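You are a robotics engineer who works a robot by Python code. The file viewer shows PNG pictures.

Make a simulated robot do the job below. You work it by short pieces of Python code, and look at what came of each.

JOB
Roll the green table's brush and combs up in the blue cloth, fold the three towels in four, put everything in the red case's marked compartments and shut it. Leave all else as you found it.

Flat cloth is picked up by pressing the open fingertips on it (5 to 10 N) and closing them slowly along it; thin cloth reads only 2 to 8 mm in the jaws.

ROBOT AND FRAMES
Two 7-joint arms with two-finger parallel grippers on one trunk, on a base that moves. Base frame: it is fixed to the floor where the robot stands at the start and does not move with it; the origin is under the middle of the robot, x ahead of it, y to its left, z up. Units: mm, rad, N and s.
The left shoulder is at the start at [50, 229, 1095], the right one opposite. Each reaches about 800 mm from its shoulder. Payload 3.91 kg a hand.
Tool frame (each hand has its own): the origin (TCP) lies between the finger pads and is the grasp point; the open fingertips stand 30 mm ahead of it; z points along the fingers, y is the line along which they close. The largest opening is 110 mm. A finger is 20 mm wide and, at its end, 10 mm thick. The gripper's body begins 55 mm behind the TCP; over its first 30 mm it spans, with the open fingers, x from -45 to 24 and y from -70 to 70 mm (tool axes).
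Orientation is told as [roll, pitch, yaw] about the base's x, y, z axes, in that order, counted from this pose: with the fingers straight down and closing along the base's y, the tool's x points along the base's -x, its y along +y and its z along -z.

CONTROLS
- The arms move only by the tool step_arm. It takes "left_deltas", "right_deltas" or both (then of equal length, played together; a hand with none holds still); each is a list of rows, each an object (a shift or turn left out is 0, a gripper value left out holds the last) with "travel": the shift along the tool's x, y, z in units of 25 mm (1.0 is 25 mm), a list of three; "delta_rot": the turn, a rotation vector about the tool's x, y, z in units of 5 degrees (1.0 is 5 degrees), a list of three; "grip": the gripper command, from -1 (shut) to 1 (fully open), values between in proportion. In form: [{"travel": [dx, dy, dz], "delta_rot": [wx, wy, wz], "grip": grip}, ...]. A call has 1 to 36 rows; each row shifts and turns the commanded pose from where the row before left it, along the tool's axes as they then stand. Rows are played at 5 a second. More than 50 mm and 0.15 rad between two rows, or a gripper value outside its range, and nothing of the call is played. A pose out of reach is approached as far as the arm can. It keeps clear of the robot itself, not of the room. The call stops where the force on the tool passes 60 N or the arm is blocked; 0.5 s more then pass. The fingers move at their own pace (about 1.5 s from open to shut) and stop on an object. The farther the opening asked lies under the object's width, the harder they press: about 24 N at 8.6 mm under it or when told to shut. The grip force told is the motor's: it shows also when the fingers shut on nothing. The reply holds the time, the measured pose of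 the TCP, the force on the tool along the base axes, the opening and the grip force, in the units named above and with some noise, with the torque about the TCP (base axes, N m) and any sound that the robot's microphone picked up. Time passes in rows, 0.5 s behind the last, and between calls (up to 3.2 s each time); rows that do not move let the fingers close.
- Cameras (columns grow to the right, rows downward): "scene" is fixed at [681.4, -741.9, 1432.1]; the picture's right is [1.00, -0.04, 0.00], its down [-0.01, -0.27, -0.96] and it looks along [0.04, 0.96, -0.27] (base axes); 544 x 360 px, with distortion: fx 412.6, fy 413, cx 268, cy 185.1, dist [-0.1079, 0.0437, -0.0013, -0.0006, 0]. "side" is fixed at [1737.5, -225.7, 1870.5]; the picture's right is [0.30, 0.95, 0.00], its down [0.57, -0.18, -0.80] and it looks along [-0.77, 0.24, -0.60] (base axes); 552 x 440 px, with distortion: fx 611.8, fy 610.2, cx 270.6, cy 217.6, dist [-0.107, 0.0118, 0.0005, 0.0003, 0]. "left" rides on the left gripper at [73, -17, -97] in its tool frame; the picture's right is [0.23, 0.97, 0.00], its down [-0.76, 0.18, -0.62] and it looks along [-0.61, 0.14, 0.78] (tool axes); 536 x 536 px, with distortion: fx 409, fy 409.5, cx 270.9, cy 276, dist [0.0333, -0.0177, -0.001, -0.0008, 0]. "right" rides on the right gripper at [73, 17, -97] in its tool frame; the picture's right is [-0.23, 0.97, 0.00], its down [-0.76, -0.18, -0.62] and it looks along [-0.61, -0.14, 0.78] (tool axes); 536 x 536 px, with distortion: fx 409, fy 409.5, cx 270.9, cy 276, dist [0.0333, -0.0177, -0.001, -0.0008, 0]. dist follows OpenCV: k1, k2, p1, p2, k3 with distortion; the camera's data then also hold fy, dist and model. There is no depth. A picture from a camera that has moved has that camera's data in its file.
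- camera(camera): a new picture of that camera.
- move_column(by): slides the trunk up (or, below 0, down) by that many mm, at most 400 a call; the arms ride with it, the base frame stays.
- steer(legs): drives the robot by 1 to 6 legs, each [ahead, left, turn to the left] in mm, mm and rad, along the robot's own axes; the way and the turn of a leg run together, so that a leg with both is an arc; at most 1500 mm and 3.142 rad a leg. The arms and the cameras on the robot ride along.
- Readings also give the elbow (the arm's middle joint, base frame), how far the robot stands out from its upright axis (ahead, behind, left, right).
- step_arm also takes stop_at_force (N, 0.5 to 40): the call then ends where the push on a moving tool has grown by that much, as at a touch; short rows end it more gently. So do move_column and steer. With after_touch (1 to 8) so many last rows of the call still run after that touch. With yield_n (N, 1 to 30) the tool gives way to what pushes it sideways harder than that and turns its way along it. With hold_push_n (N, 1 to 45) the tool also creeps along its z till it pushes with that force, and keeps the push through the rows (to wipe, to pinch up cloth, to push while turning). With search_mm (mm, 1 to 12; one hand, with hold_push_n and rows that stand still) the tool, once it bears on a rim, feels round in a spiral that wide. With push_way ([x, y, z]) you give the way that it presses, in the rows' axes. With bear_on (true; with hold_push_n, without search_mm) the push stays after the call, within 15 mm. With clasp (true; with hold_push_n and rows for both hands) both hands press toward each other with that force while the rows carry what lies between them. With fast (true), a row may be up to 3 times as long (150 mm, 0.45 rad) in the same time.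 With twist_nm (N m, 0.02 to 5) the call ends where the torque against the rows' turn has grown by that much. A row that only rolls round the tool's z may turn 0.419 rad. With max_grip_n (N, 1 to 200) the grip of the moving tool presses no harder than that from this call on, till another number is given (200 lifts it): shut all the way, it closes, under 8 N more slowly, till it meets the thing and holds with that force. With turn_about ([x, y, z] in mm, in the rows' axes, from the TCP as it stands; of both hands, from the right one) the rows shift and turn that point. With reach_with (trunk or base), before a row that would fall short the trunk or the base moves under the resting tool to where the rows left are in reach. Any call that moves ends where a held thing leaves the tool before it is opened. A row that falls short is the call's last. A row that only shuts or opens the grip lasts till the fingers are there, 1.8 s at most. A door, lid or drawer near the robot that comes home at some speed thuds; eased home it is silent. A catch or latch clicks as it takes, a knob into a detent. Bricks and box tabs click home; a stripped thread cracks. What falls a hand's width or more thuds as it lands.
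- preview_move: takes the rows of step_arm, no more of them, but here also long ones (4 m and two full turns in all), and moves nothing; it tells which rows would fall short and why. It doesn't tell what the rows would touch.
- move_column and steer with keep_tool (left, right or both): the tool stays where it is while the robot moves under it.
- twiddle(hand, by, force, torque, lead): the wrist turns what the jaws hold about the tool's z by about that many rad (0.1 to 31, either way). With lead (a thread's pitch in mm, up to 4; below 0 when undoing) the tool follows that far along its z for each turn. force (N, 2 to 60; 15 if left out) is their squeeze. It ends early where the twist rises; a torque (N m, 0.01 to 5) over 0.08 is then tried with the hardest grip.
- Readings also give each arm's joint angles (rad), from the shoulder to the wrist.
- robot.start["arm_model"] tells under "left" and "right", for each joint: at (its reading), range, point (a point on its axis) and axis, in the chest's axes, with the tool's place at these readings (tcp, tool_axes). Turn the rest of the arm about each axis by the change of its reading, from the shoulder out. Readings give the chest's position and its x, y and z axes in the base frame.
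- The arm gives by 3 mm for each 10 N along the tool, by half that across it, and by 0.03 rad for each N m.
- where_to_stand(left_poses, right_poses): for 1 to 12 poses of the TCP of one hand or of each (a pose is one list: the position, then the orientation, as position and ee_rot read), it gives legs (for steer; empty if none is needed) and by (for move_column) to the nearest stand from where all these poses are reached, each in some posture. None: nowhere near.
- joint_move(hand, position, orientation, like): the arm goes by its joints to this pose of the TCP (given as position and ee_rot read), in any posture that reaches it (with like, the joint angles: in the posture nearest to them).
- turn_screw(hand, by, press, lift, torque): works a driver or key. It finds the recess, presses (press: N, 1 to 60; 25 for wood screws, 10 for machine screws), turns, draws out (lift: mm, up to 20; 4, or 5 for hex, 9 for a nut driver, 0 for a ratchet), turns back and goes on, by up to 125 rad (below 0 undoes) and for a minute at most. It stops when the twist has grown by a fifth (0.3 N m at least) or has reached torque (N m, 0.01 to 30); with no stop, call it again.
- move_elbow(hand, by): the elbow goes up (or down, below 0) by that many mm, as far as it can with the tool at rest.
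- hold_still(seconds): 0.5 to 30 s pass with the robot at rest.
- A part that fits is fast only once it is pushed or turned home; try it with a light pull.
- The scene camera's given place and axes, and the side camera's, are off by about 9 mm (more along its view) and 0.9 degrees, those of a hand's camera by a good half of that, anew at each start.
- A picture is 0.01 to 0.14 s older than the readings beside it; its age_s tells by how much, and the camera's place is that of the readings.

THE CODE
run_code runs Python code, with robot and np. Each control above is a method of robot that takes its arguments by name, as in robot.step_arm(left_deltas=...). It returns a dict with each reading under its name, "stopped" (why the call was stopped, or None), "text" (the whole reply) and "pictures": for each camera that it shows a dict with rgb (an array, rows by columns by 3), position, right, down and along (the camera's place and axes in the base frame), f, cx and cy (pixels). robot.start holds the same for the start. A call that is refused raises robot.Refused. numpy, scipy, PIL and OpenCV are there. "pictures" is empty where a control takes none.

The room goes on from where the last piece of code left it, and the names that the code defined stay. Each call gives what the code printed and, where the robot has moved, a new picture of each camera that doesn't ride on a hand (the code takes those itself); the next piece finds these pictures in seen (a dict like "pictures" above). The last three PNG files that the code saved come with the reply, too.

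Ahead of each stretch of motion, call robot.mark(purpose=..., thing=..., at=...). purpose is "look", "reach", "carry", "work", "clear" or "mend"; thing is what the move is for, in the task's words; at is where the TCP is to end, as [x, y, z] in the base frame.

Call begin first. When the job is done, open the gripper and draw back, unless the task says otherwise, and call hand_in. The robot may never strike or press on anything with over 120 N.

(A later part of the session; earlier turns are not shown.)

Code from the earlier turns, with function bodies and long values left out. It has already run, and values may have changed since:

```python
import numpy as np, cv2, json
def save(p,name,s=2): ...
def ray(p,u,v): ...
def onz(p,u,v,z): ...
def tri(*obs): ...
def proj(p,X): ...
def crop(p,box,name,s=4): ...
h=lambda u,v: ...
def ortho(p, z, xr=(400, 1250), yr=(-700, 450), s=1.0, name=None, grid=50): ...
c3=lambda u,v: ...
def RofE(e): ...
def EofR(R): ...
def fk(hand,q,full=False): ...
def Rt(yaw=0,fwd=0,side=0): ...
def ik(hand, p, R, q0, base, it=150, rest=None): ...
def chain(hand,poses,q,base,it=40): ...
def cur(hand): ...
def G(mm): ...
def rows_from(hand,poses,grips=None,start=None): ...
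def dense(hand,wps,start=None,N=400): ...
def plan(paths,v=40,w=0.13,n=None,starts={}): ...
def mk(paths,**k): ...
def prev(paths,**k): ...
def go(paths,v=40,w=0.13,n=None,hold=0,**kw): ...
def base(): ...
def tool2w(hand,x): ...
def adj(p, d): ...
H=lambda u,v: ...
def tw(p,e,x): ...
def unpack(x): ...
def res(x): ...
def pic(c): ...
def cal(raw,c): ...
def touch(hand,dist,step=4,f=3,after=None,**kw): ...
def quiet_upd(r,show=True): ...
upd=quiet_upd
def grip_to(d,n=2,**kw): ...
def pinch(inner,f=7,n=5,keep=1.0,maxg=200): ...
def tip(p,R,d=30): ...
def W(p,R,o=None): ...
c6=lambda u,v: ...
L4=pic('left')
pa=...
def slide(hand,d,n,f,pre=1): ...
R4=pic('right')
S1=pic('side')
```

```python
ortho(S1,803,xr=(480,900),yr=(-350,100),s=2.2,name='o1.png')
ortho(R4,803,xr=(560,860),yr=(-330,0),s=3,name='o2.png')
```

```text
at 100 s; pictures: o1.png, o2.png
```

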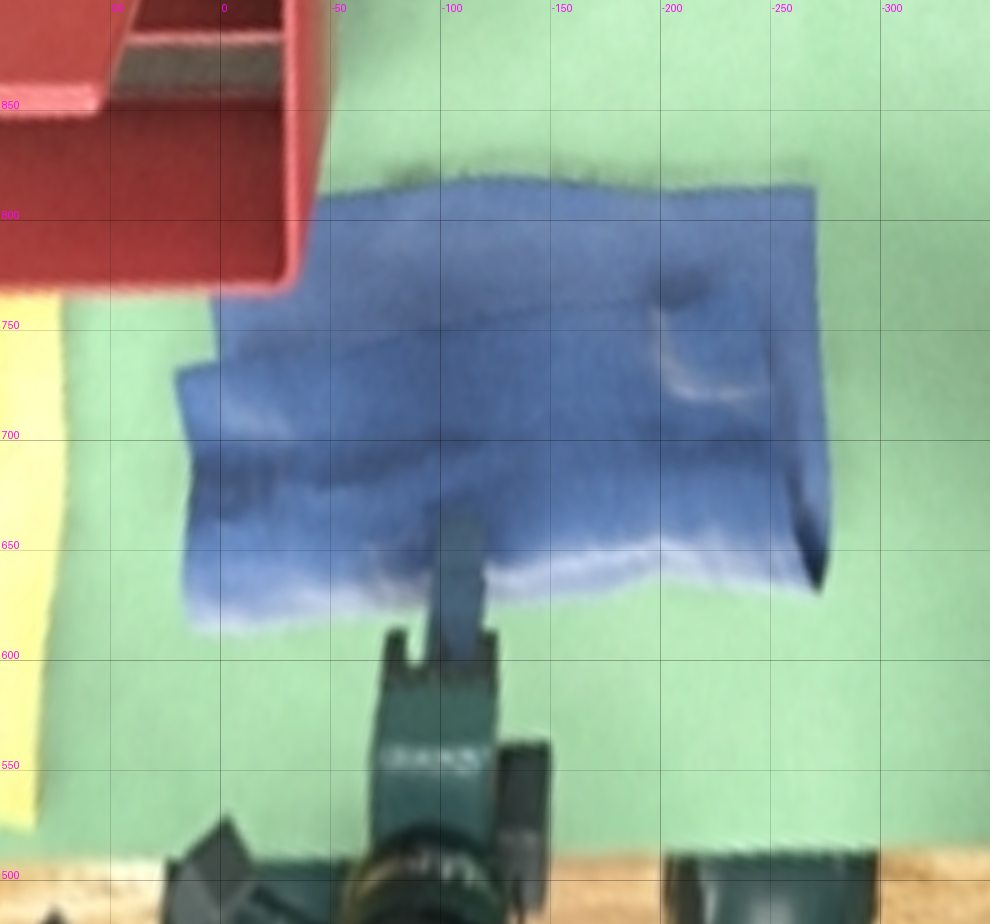

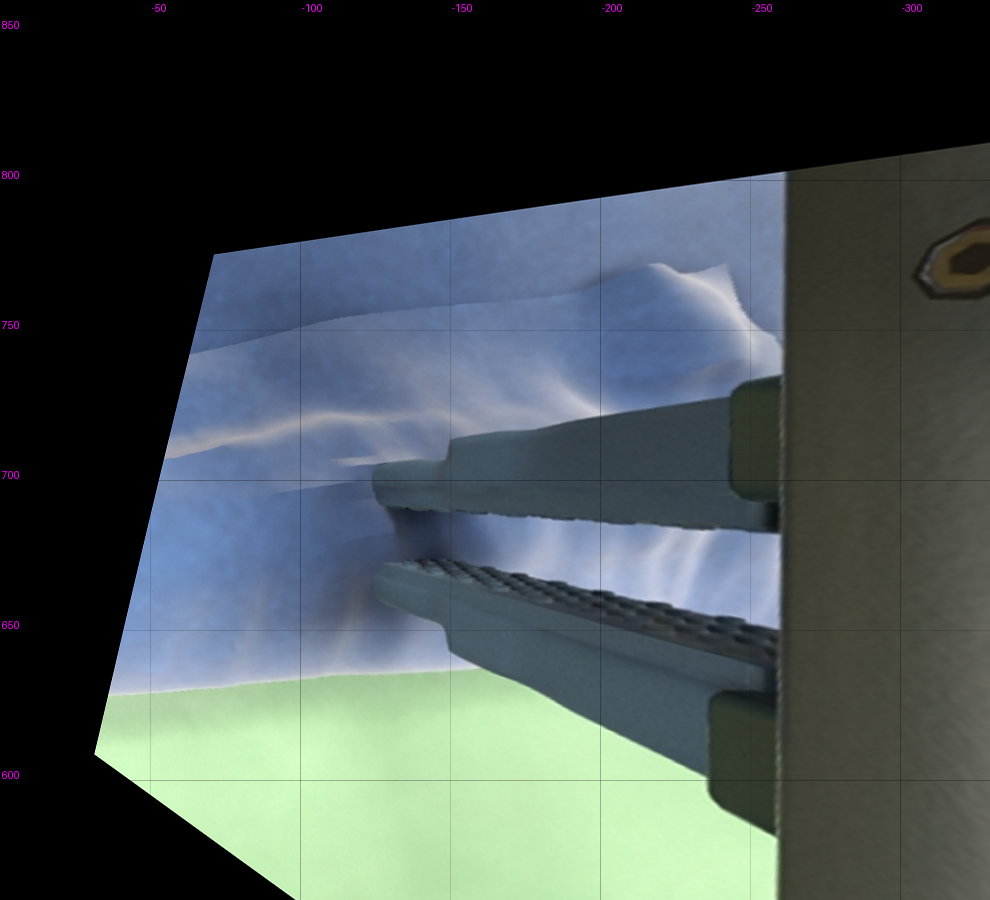

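```python
p,R=cur('right');tx=lambda d:(R.T@np.array([d,0,0])/25).tolist()
rows=[{'travel':tx(-7),'grip':G(26)},{'travel':tx(-8),'grip':G(40)}]+[{'travel':tx(-5)} for _ in range(7)]
r=upd(robot.step_arm(right_deltas=rows,hold_push_n=2.5))
R4=pic('right');save(R4,'right.png',2)
S1=pic('side');crop(S1,(100,230,260,380),'a.png',6);ortho(S1,803,xr=(480,900),yr=(-350,100),s=2.2,name='o1.png')
```

```text
t 102.4 stopped: None base [303.9, -116.5, -0.003] chest z 1097.5
  left [715.1, 95.0, 925.1] [ 0.1 -0.1 89.9] F [0.0, -0.4, -0.1] open 55.7 grip 0.0 q [ 1.63  0.93 -1.59  1.99 -1.52  1.59 -0.51]
  right [636.3, -112.8, 869.3] [  0.2   0.  -90.1] F [1.4, -0.3, 2.3] open 40.0 grip 0.5 q [ 1.95  0.15 -2.05  1.96 -1.35  1.06  0.09]
at 102 s; pictures: scene, side, right.png, a.png, o1.png
```

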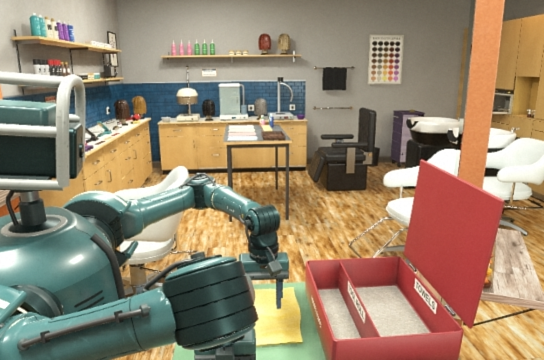

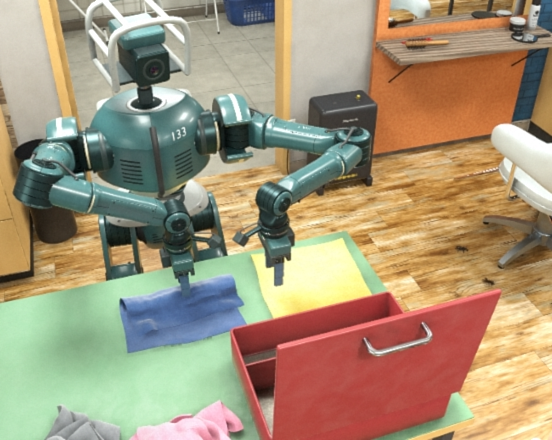

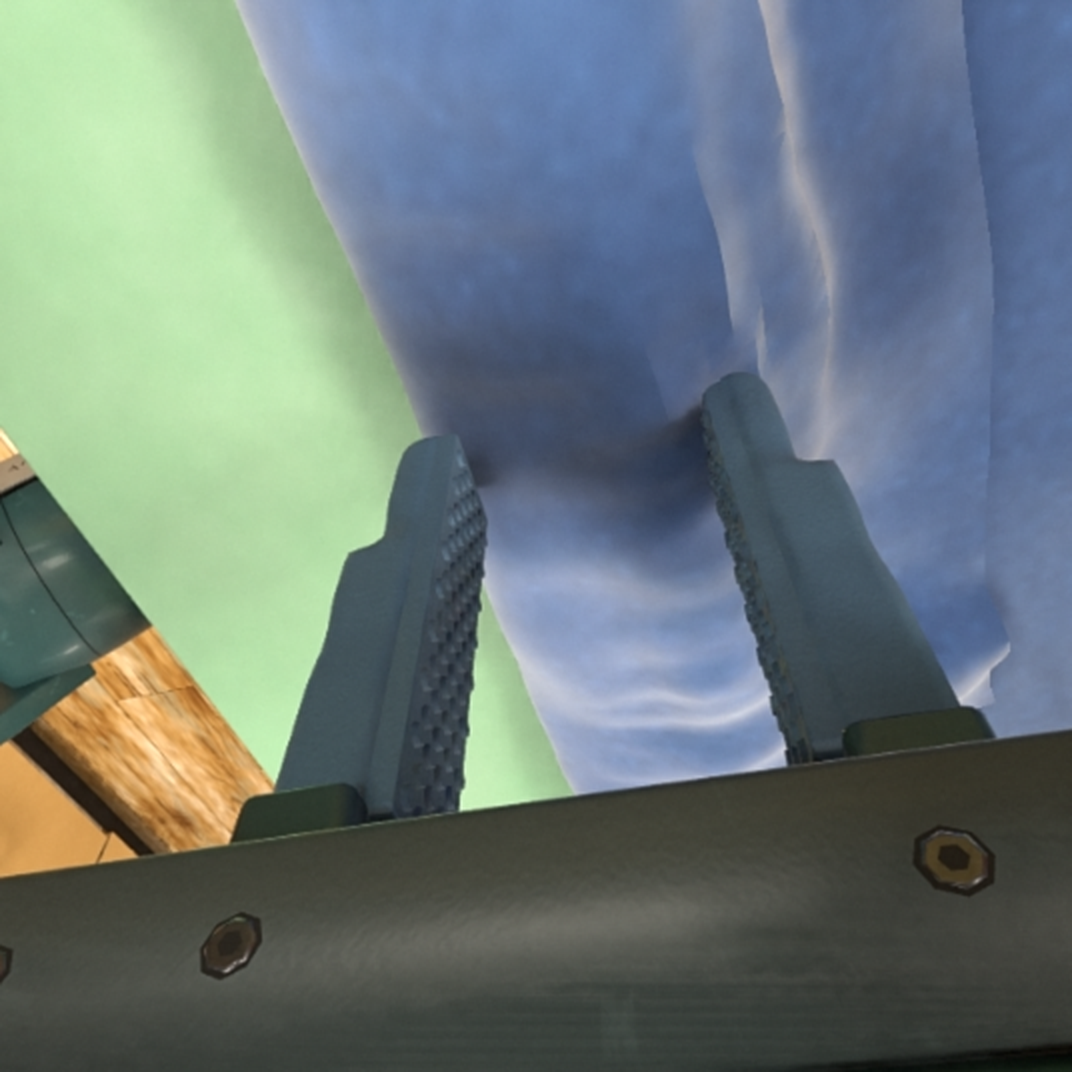

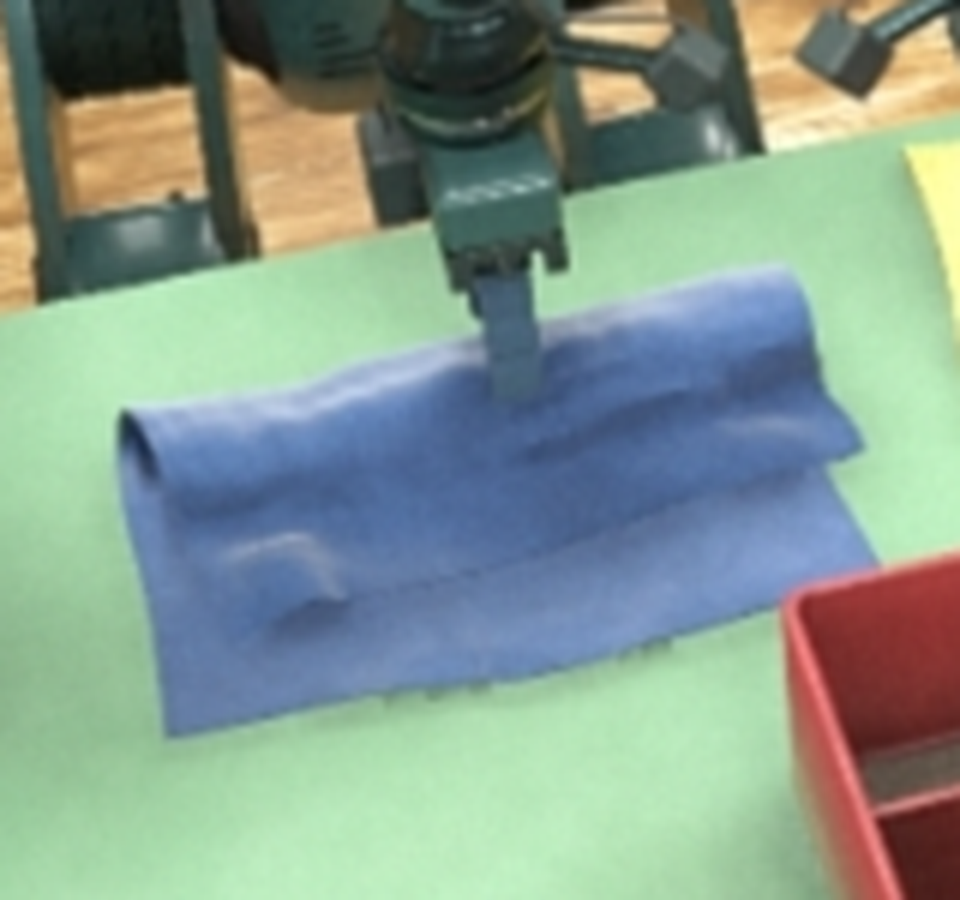

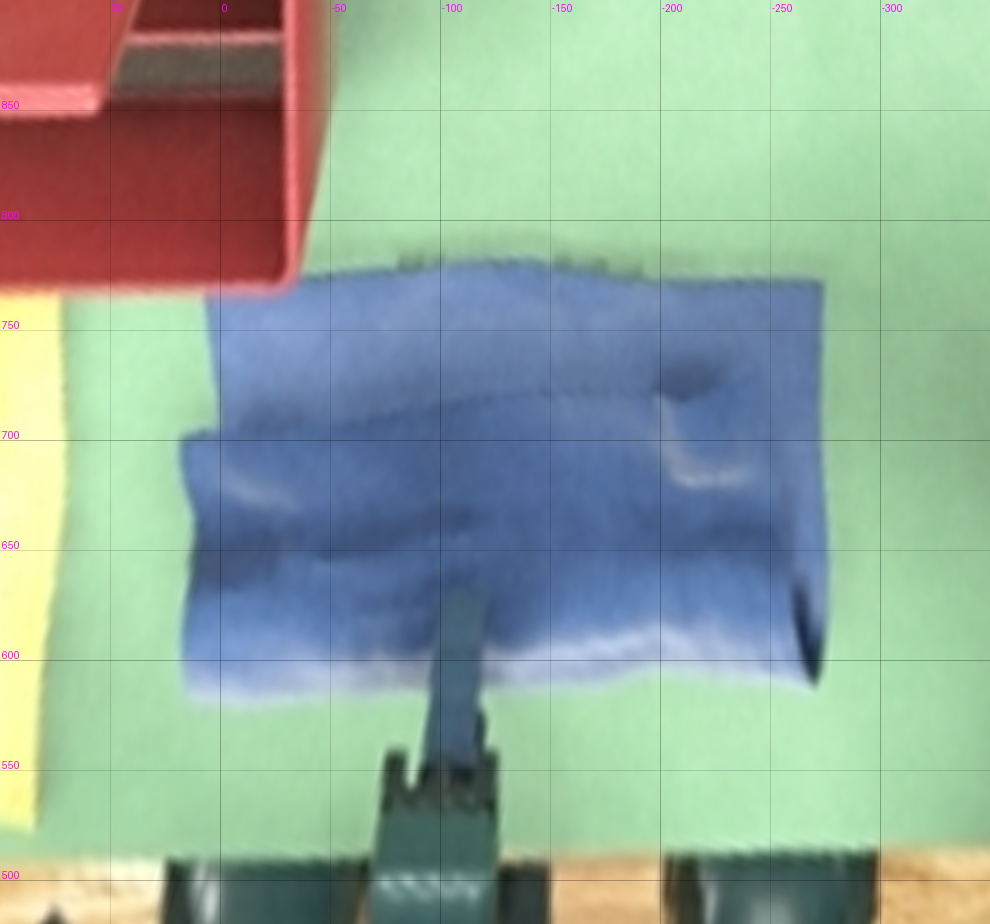

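```python
pa={'left':[W([745,30,860],Rt(90),18),W([755,-18,806],Rt(90),18)]}
r=prev(pa,v=25)
if 'every row' in r['text']:
    robot.mark(purpose='reach',thing='tail of the blue cloth',at=[755,-18,831])
    r=go(pa,v=25)
    r=upd(robot.step_arm(left_deltas=[{} for _ in range(4)],hold_push_n=8,bear_on=True))
    L4=pic('left');save(L4,'left.png',2)
```

```text
8 rows: every row is in reach
t 104.4 stopped: None base [303.9, -116.5, -0.003] chest z 1097.5
  left [754.7, -18.1, 836.3] [ 0.1 -0.2 90. ] F [0.1, -0.3, -0.1] open 17.9 grip 0.0 q [ 1.46  0.53 -1.66  1.71 -1.68  1.45 -0.38]
  right [636.3, -112.7, 869.2] [  0.1   0.  -90.1] F [1.3, -0.4, 2.5] open 40.0 grip 0.5 q [ 1.95  0.15 -2.05  1.96 -1.35  1.06  0.09]
  miss left [-0.3 -0.1  0.3]
t 105.3 stopped: None base [303.8, -116.5, -0.003] chest z 1097.8
  left [755.1, -18.2, 829.8] [-0.1 -0.2 89.9] F [-1.9, 1.5, 10.2] open 17.9 grip 0.1 q [ 1.45  0.53 -1.66  1.7  -1.7   1.44 -0.38]
  right [635.8, -112.7, 869.4] [  0.2   0.  -90.1] F [1.5, -0.4, 2.4] open 40.0 grip 0.4 q [ 1.95  0.15 -2.05  1.96 -1.35  1.06  0.09]
  extra {'left_mean force': [-0.38, 0.17, 2.53], 'left_still pressing with': 8, 'right_mean force': [1.44, -0.4, 2.46]}
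at 105 s; pictures: scene, side, left.png
```

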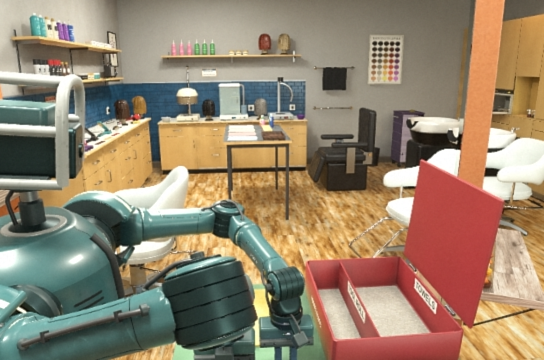

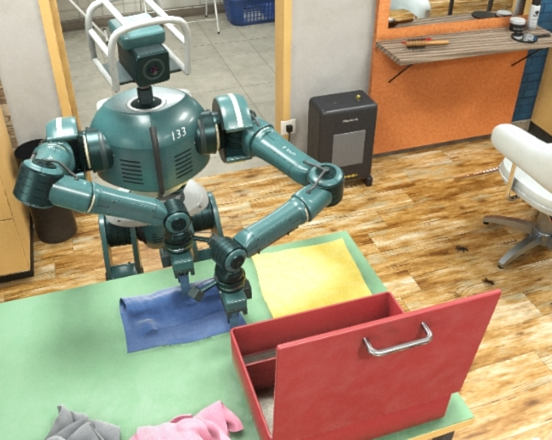

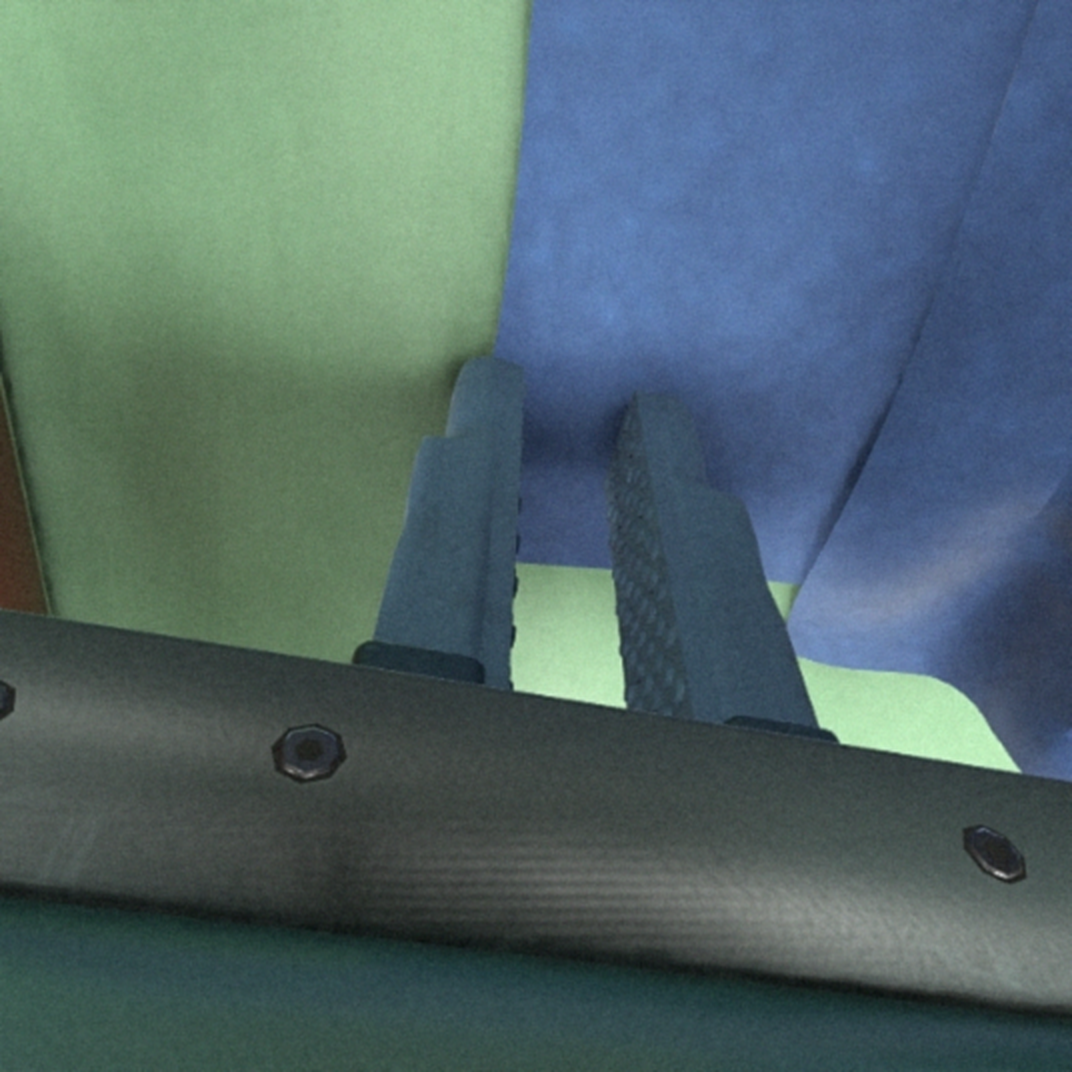

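```python
robot.mark(purpose='work',thing='roll the bundle back to tuck the flap in',at=[595,-113,876])
r=slide('right',[-25,0,0],8,2.5,pre=0)
R4=pic('right');save(R4,'right.png',2)
S1=pic('side');crop(S1,(100,230,260,380),'a.png',6);ortho(S1,803,xr=(480,900),yr=(-350,100),s=2.2,name='o1.png')
```

```text
t 107.2 stopped: None base [303.9, -116.5, -0.003] chest z 1097.6
  left [755.1, -18.4, 829.8] [ 0.  -0.2 89.9] F [-1.6, 1.1, 8.1] open 17.9 grip 0.0 q [ 1.45  0.53 -1.66  1.7  -1.7   1.44 -0.38]
  right [612.2, -112.7, 871.6] [  0.4   0.1 -90.2] F [2.9, -0.5, 5.0] open 40.3 grip 1.4 q [ 1.97  0.14 -2.04  2.04 -1.38  1.04  0.18]
  extra {'left_still pressing with': 8}
at 107 s; pictures: scene, side, right.png, a.png, o1.png
```

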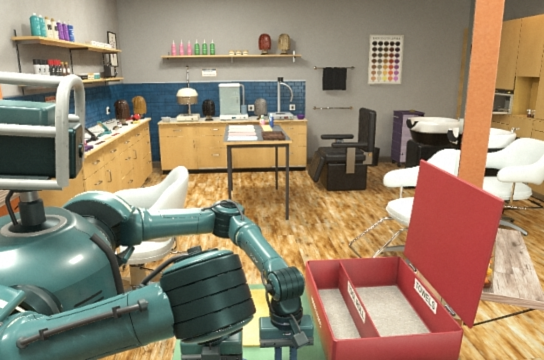

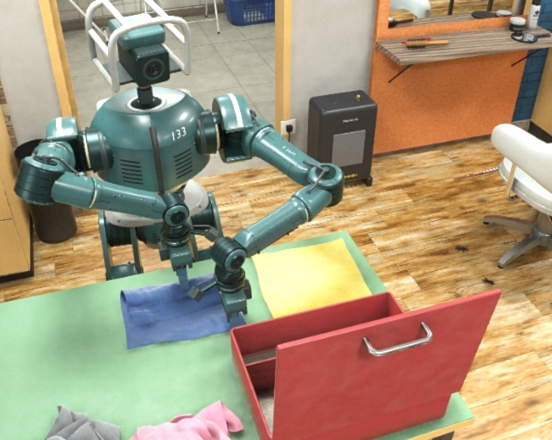

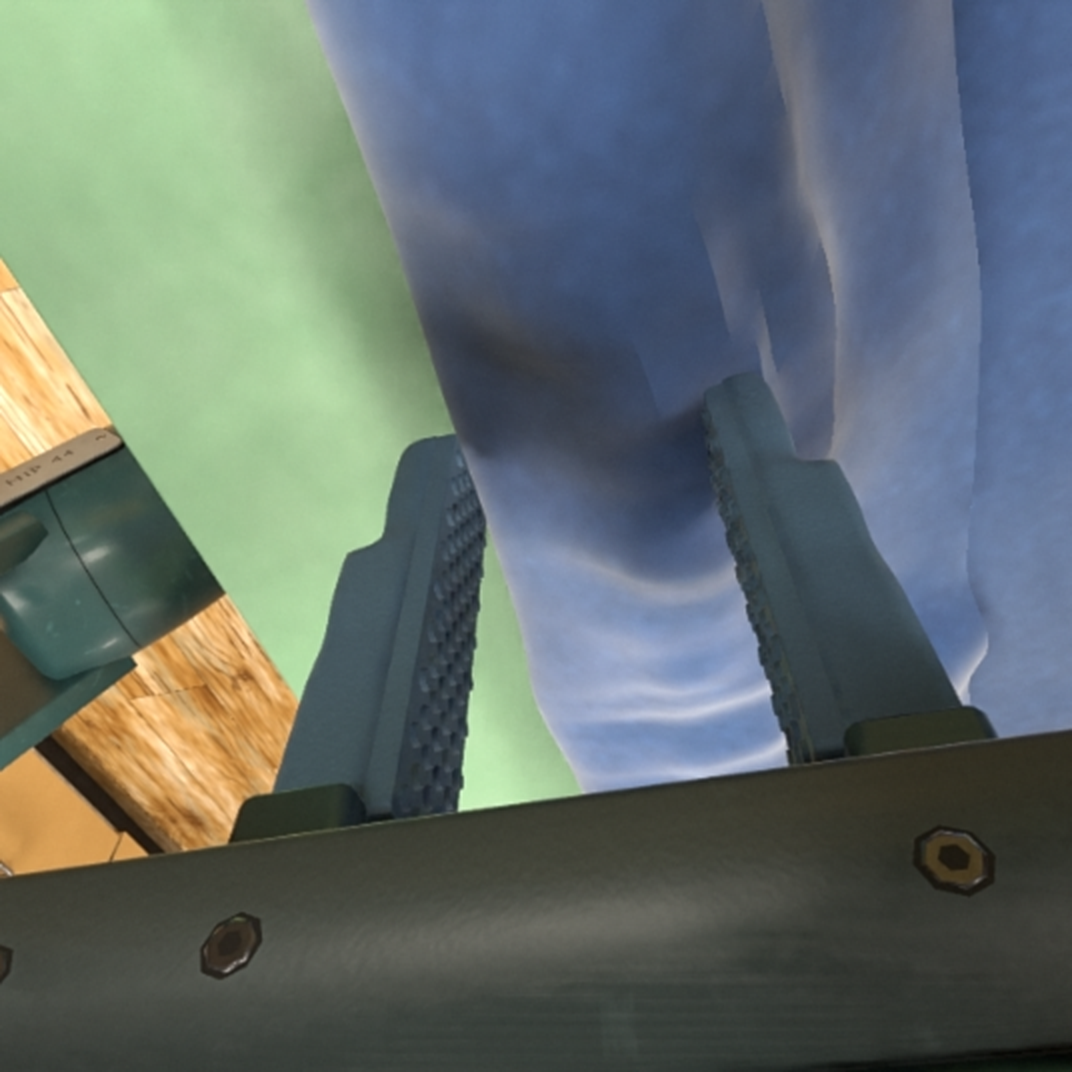

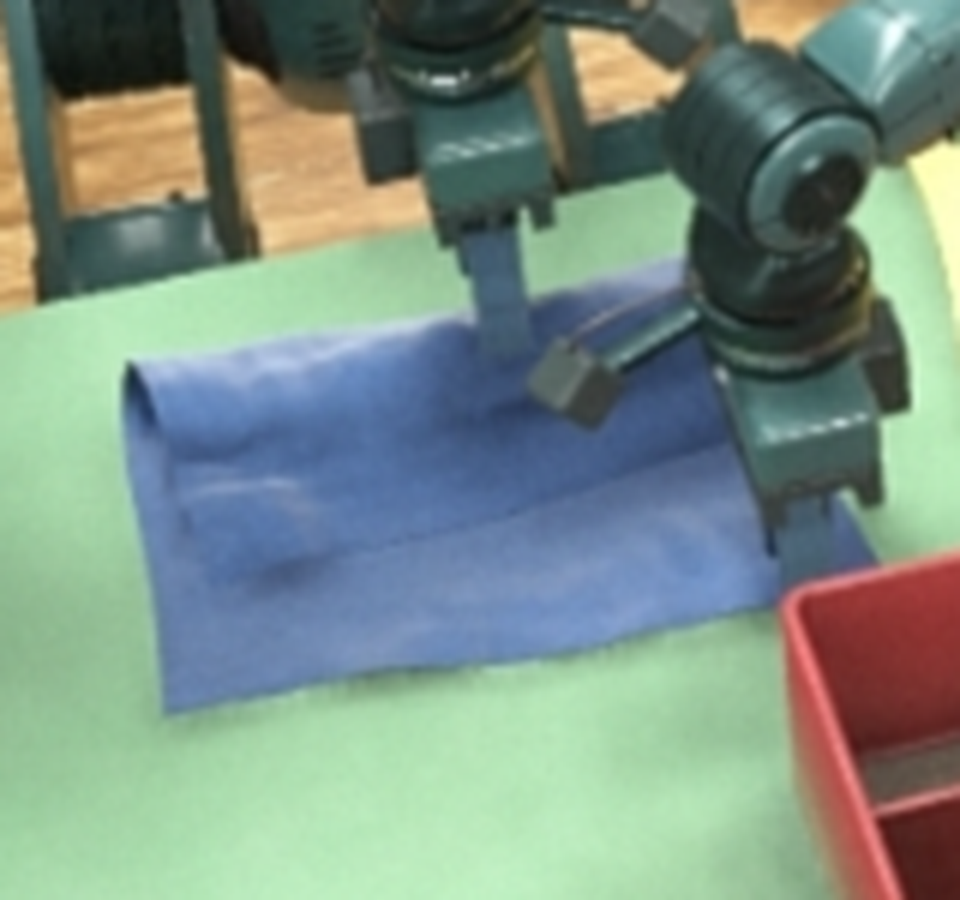

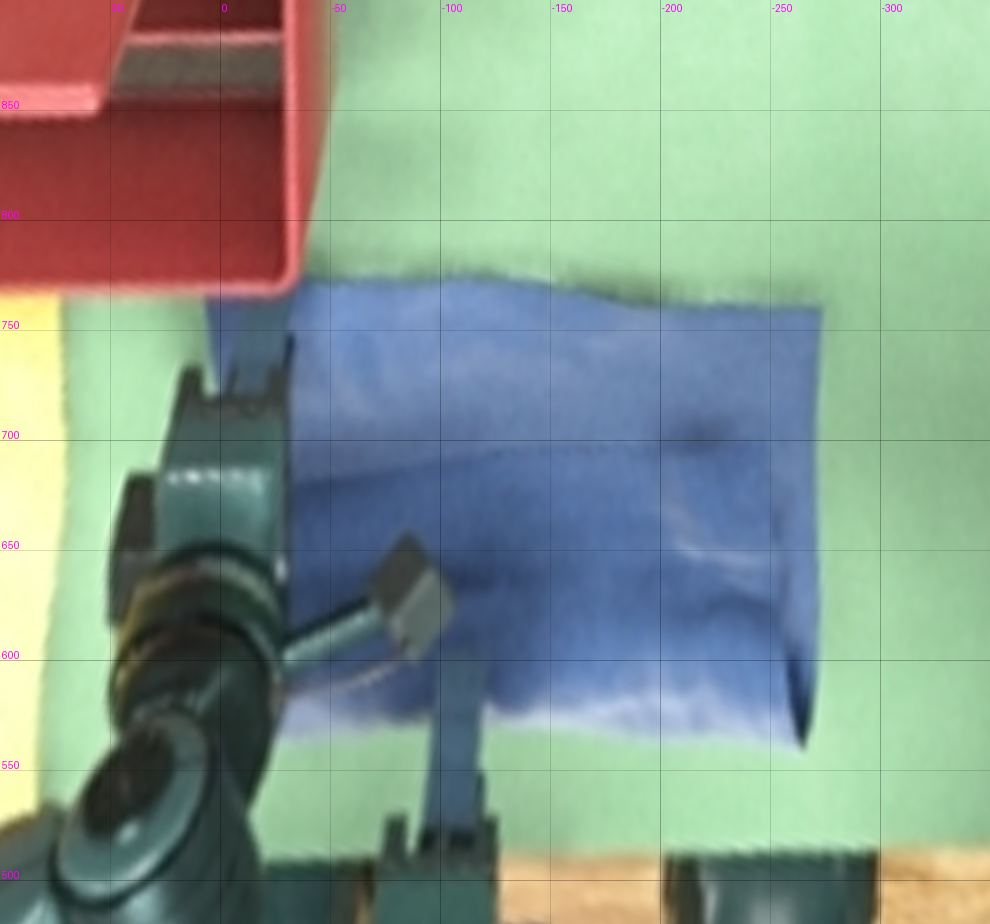

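```python
r=slide('right',[-26,0,0],9,2.5,pre=0)
R4=pic('right');save(R4,'right.png',2)
S1=pic('side');crop(S1,(100,230,260,380),'a.png',6);ortho(S1,803,xr=(480,900),yr=(-350,100),s=2.2,name='o1.png')
```

```text
t 109.4 stopped: None base [303.9, -116.5, -0.003] chest z 1097.6
  left [755.1, -18.4, 829.8] [ 0.  -0.2 89.9] F [-1.6, 1.1, 7.9] open 17.9 grip 0.1 q [ 1.45  0.53 -1.66  1.7  -1.7   1.44 -0.38]
  right [584.8, -113.0, 877.0] [  0.3   0.2 -90.1] F [0.9, -0.1, 3.8] open 40.0 grip 0.2 q [ 1.99  0.13 -2.02  2.12 -1.39  1.03  0.28]
  extra {'left_still pressing with': 8}
at 110 s; pictures: scene, side, right.png, a.png, o1.png
```

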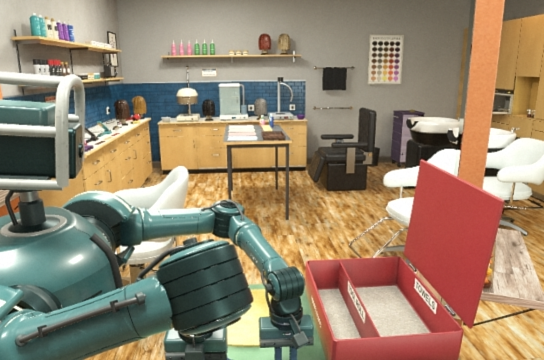

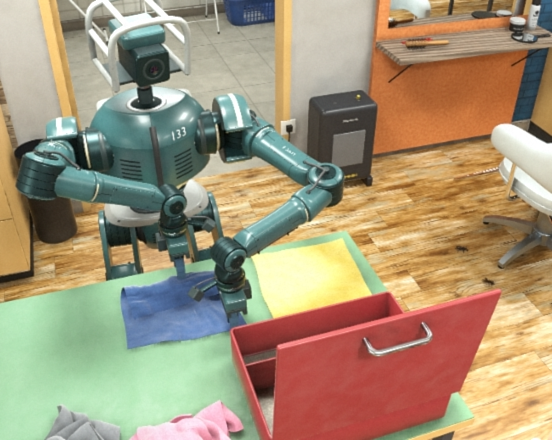

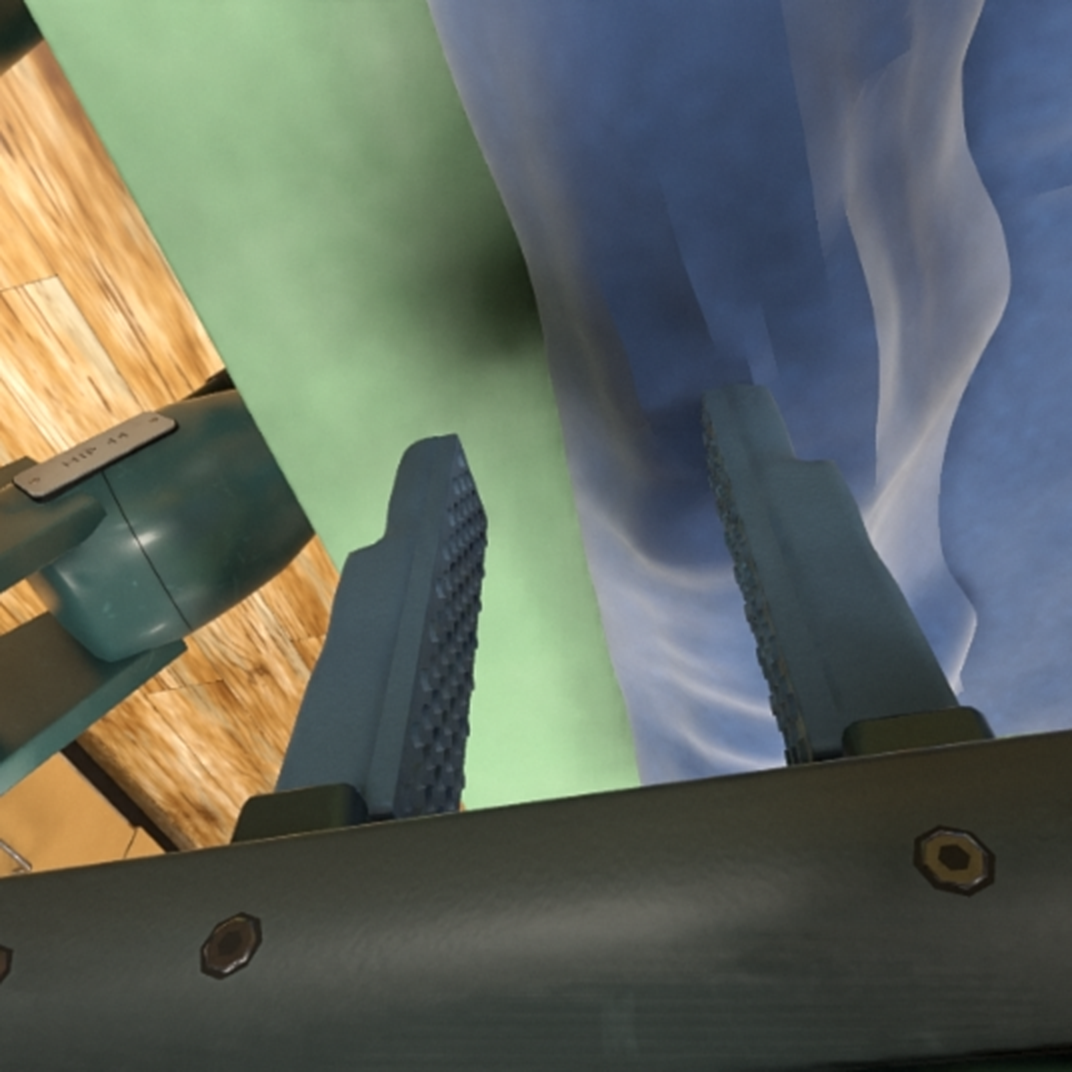

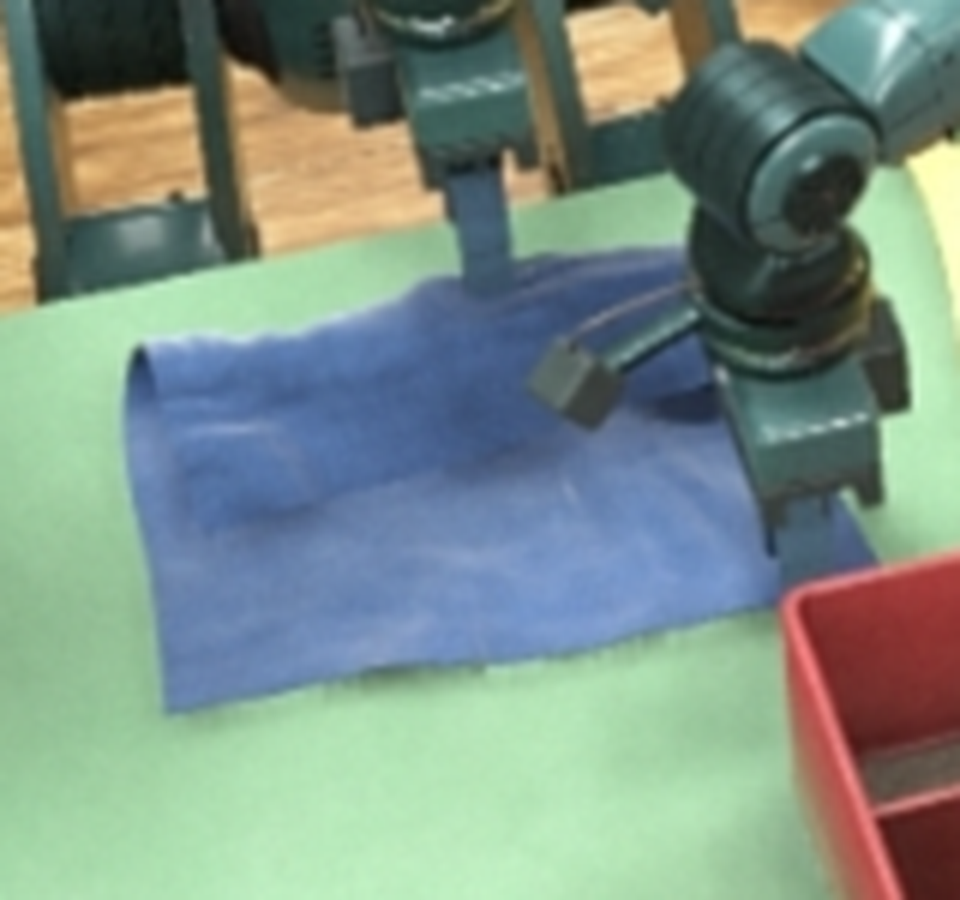

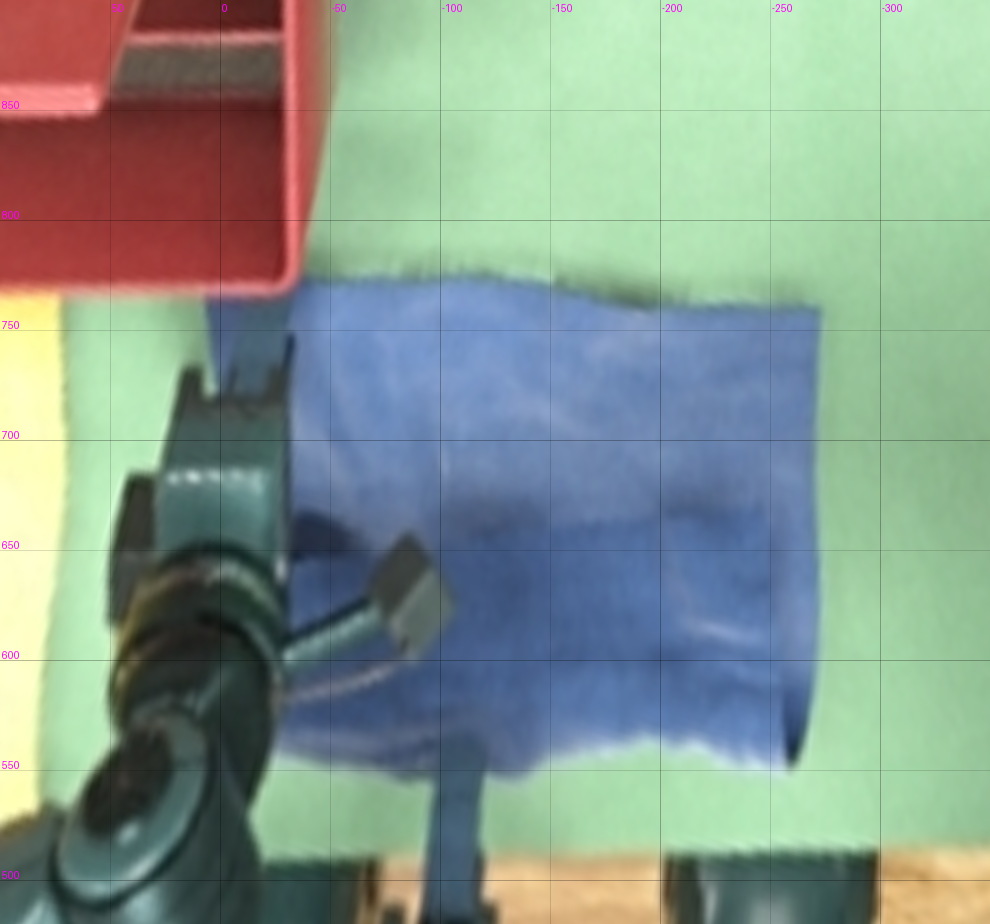

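```python
r=slide('right',[-5,0,0],2,2.5,pre=0)
robot.mark(purpose='reach',thing='far edge of the blue cloth',at=[732,-20,831])
r=go({'left':[([752,-18,842],Rt(90),56),([734,-20,841],Rt(90),56),([732,-20,833],Rt(90),56)]},n=5)
L4=pic('left');save(L4,'left.png',2)
print([onz(L4,*h(*uv),801).round(1) for uv in [(400,20),(370,250)]])
```

```text
t 110.2 stopped: None base [303.9, -116.5, -0.003] chest z 1097.5
  left [755.1, -18.4, 829.8] [ 0.  -0.2 89.9] F [-1.5, 1.2, 7.9] open 17.9 grip 0.0 q [ 1.45  0.53 -1.66  1.7  -1.7   1.44 -0.38]
  right [580.0, -113.7, 877.5] [  0.3   0.2 -90.1] F [0.5, 0.0, 2.9] open 40.0 grip 0.3 q [ 2.    0.13 -2.02  2.14 -1.39  1.03  0.29]
  extra {'left_still pressing with': 8}
t 111.7 stopped: None base [303.9, -116.5, -0.003] chest z 1097.6
  left [732.1, -19.9, 830.2] [ 0.   0.3 90.4] F [0.8, -0.3, 1.8] open 55.7 grip 0.2 q [ 1.45  0.56 -1.66  1.8  -1.71  1.44 -0.3 ]
  right [580.4, -113.7, 877.4] [  0.2   0.1 -90.1] F [0.7, -0.3, 3.1] open 40.0 grip 0.5 q [ 2.    0.13 -2.02  2.14 -1.39  1.03  0.29]
  miss left [ 0.1  0.1 -2.8]
[array([767.1, -71.5, 801. ]), array([767.9, -41.6, 801. ])]
at 112 s; pictures: scene, side, left.png
```

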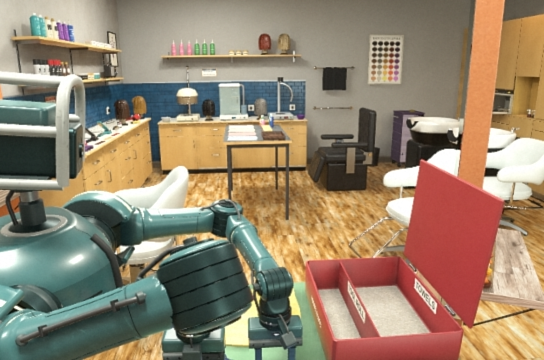

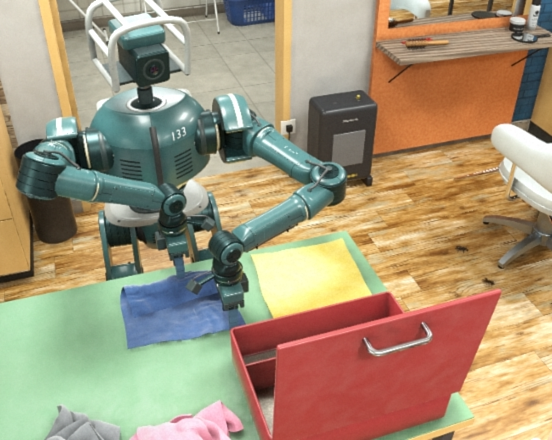

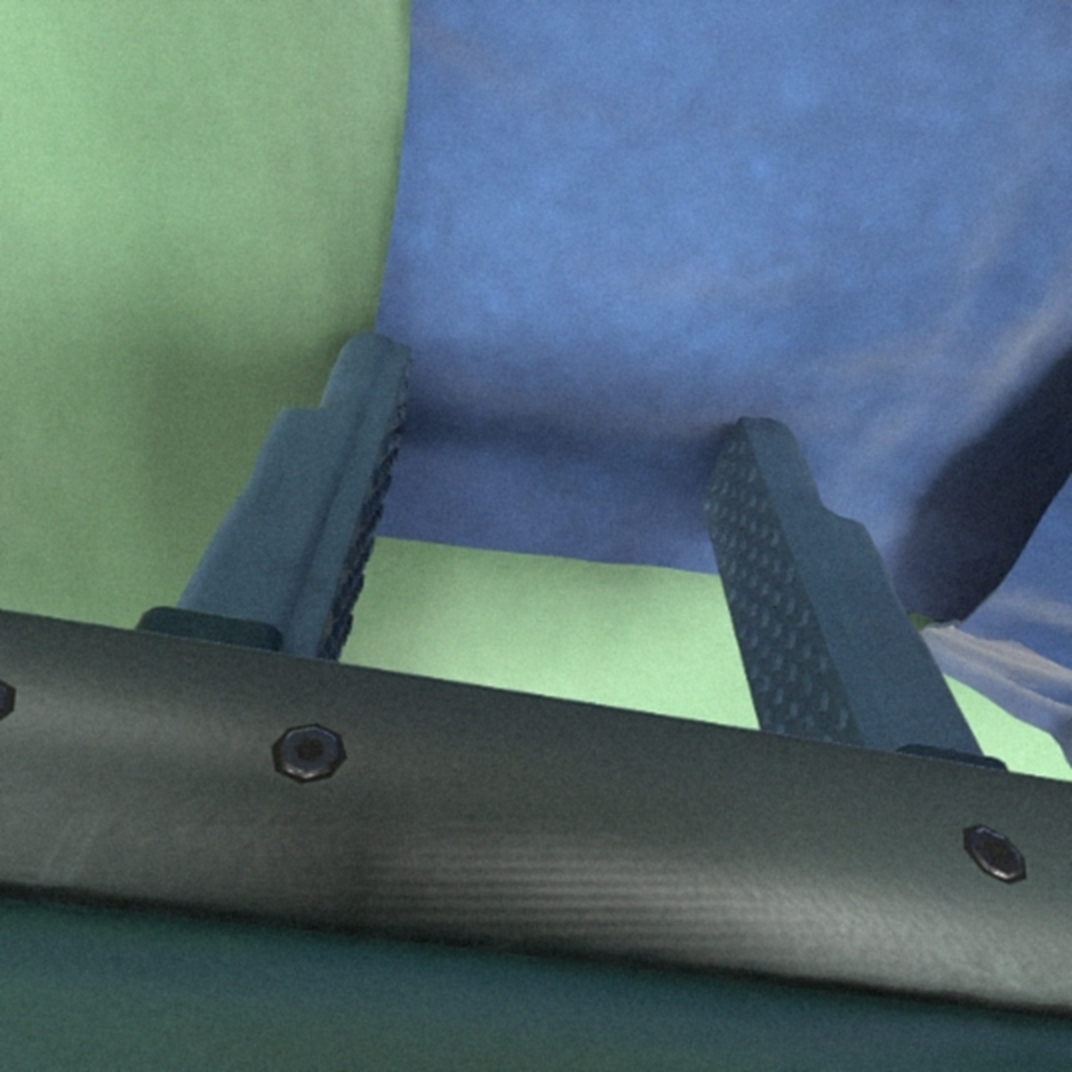

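```python
robot.mark(purpose='work',thing='pinch the far edge of the blue cloth',at=[712,-20,831])
r=pinch({'left':[-1,0,0]},n=9,keep=0.8)
robot.mark(purpose='work',thing='roll the bundle back to tuck the flap in',at=[570,-113,877])
r=slide('right',[-10,0,0],4,2.5,pre=0)
L4=pic('left');save(L4,'left.png',2);R4=pic('right');save(R4,'right.png',2)
S1=pic('side');crop(S1,(100,230,260,380),'a.png',6)
```

```text
t 114.4 stopped: None base [303.9, -116.5, -0.003] chest z 1097.5
  left [711.3, -20.9, 830.1] [-0.2  0.3 89.9] F [0.2, -1.5, 5.5] open 2.5 grip 24.1 q [ 1.44  0.58 -1.67  1.89 -1.73  1.44 -0.25]
  right [580.1, -113.8, 877.5] [  0.3   0.1 -90.1] F [0.7, -0.2, 3.5] open 40.0 grip 0.9 q [ 2.    0.13 -2.02  2.14 -1.39  1.03  0.29]
  extra {'left_mean force': [0.49, -1.47, 7.34], 'right_mean force': [0.64, -0.21, 3.3]}
t 115.6 stopped: None base [303.9, -116.5, -0.003] chest z 1097.5
  left [711.4, -20.9, 830.1] [-0.1  0.4 89.9] F [0.3, -1.7, 6.2] open 2.5 grip 23.9 q [ 1.44  0.58 -1.67  1.88 -1.73  1.44 -0.25]
  right [569.3, -113.9, 877.8] [  0.1   0.1 -90.1] F [-0.2, -0.1, 2.7] open 39.8 grip 0.0 q [ 2.    0.12 -2.01  2.16 -1.4   1.03  0.33]
at 116 s; pictures: scene, side, left.png, right.png, a.png
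```

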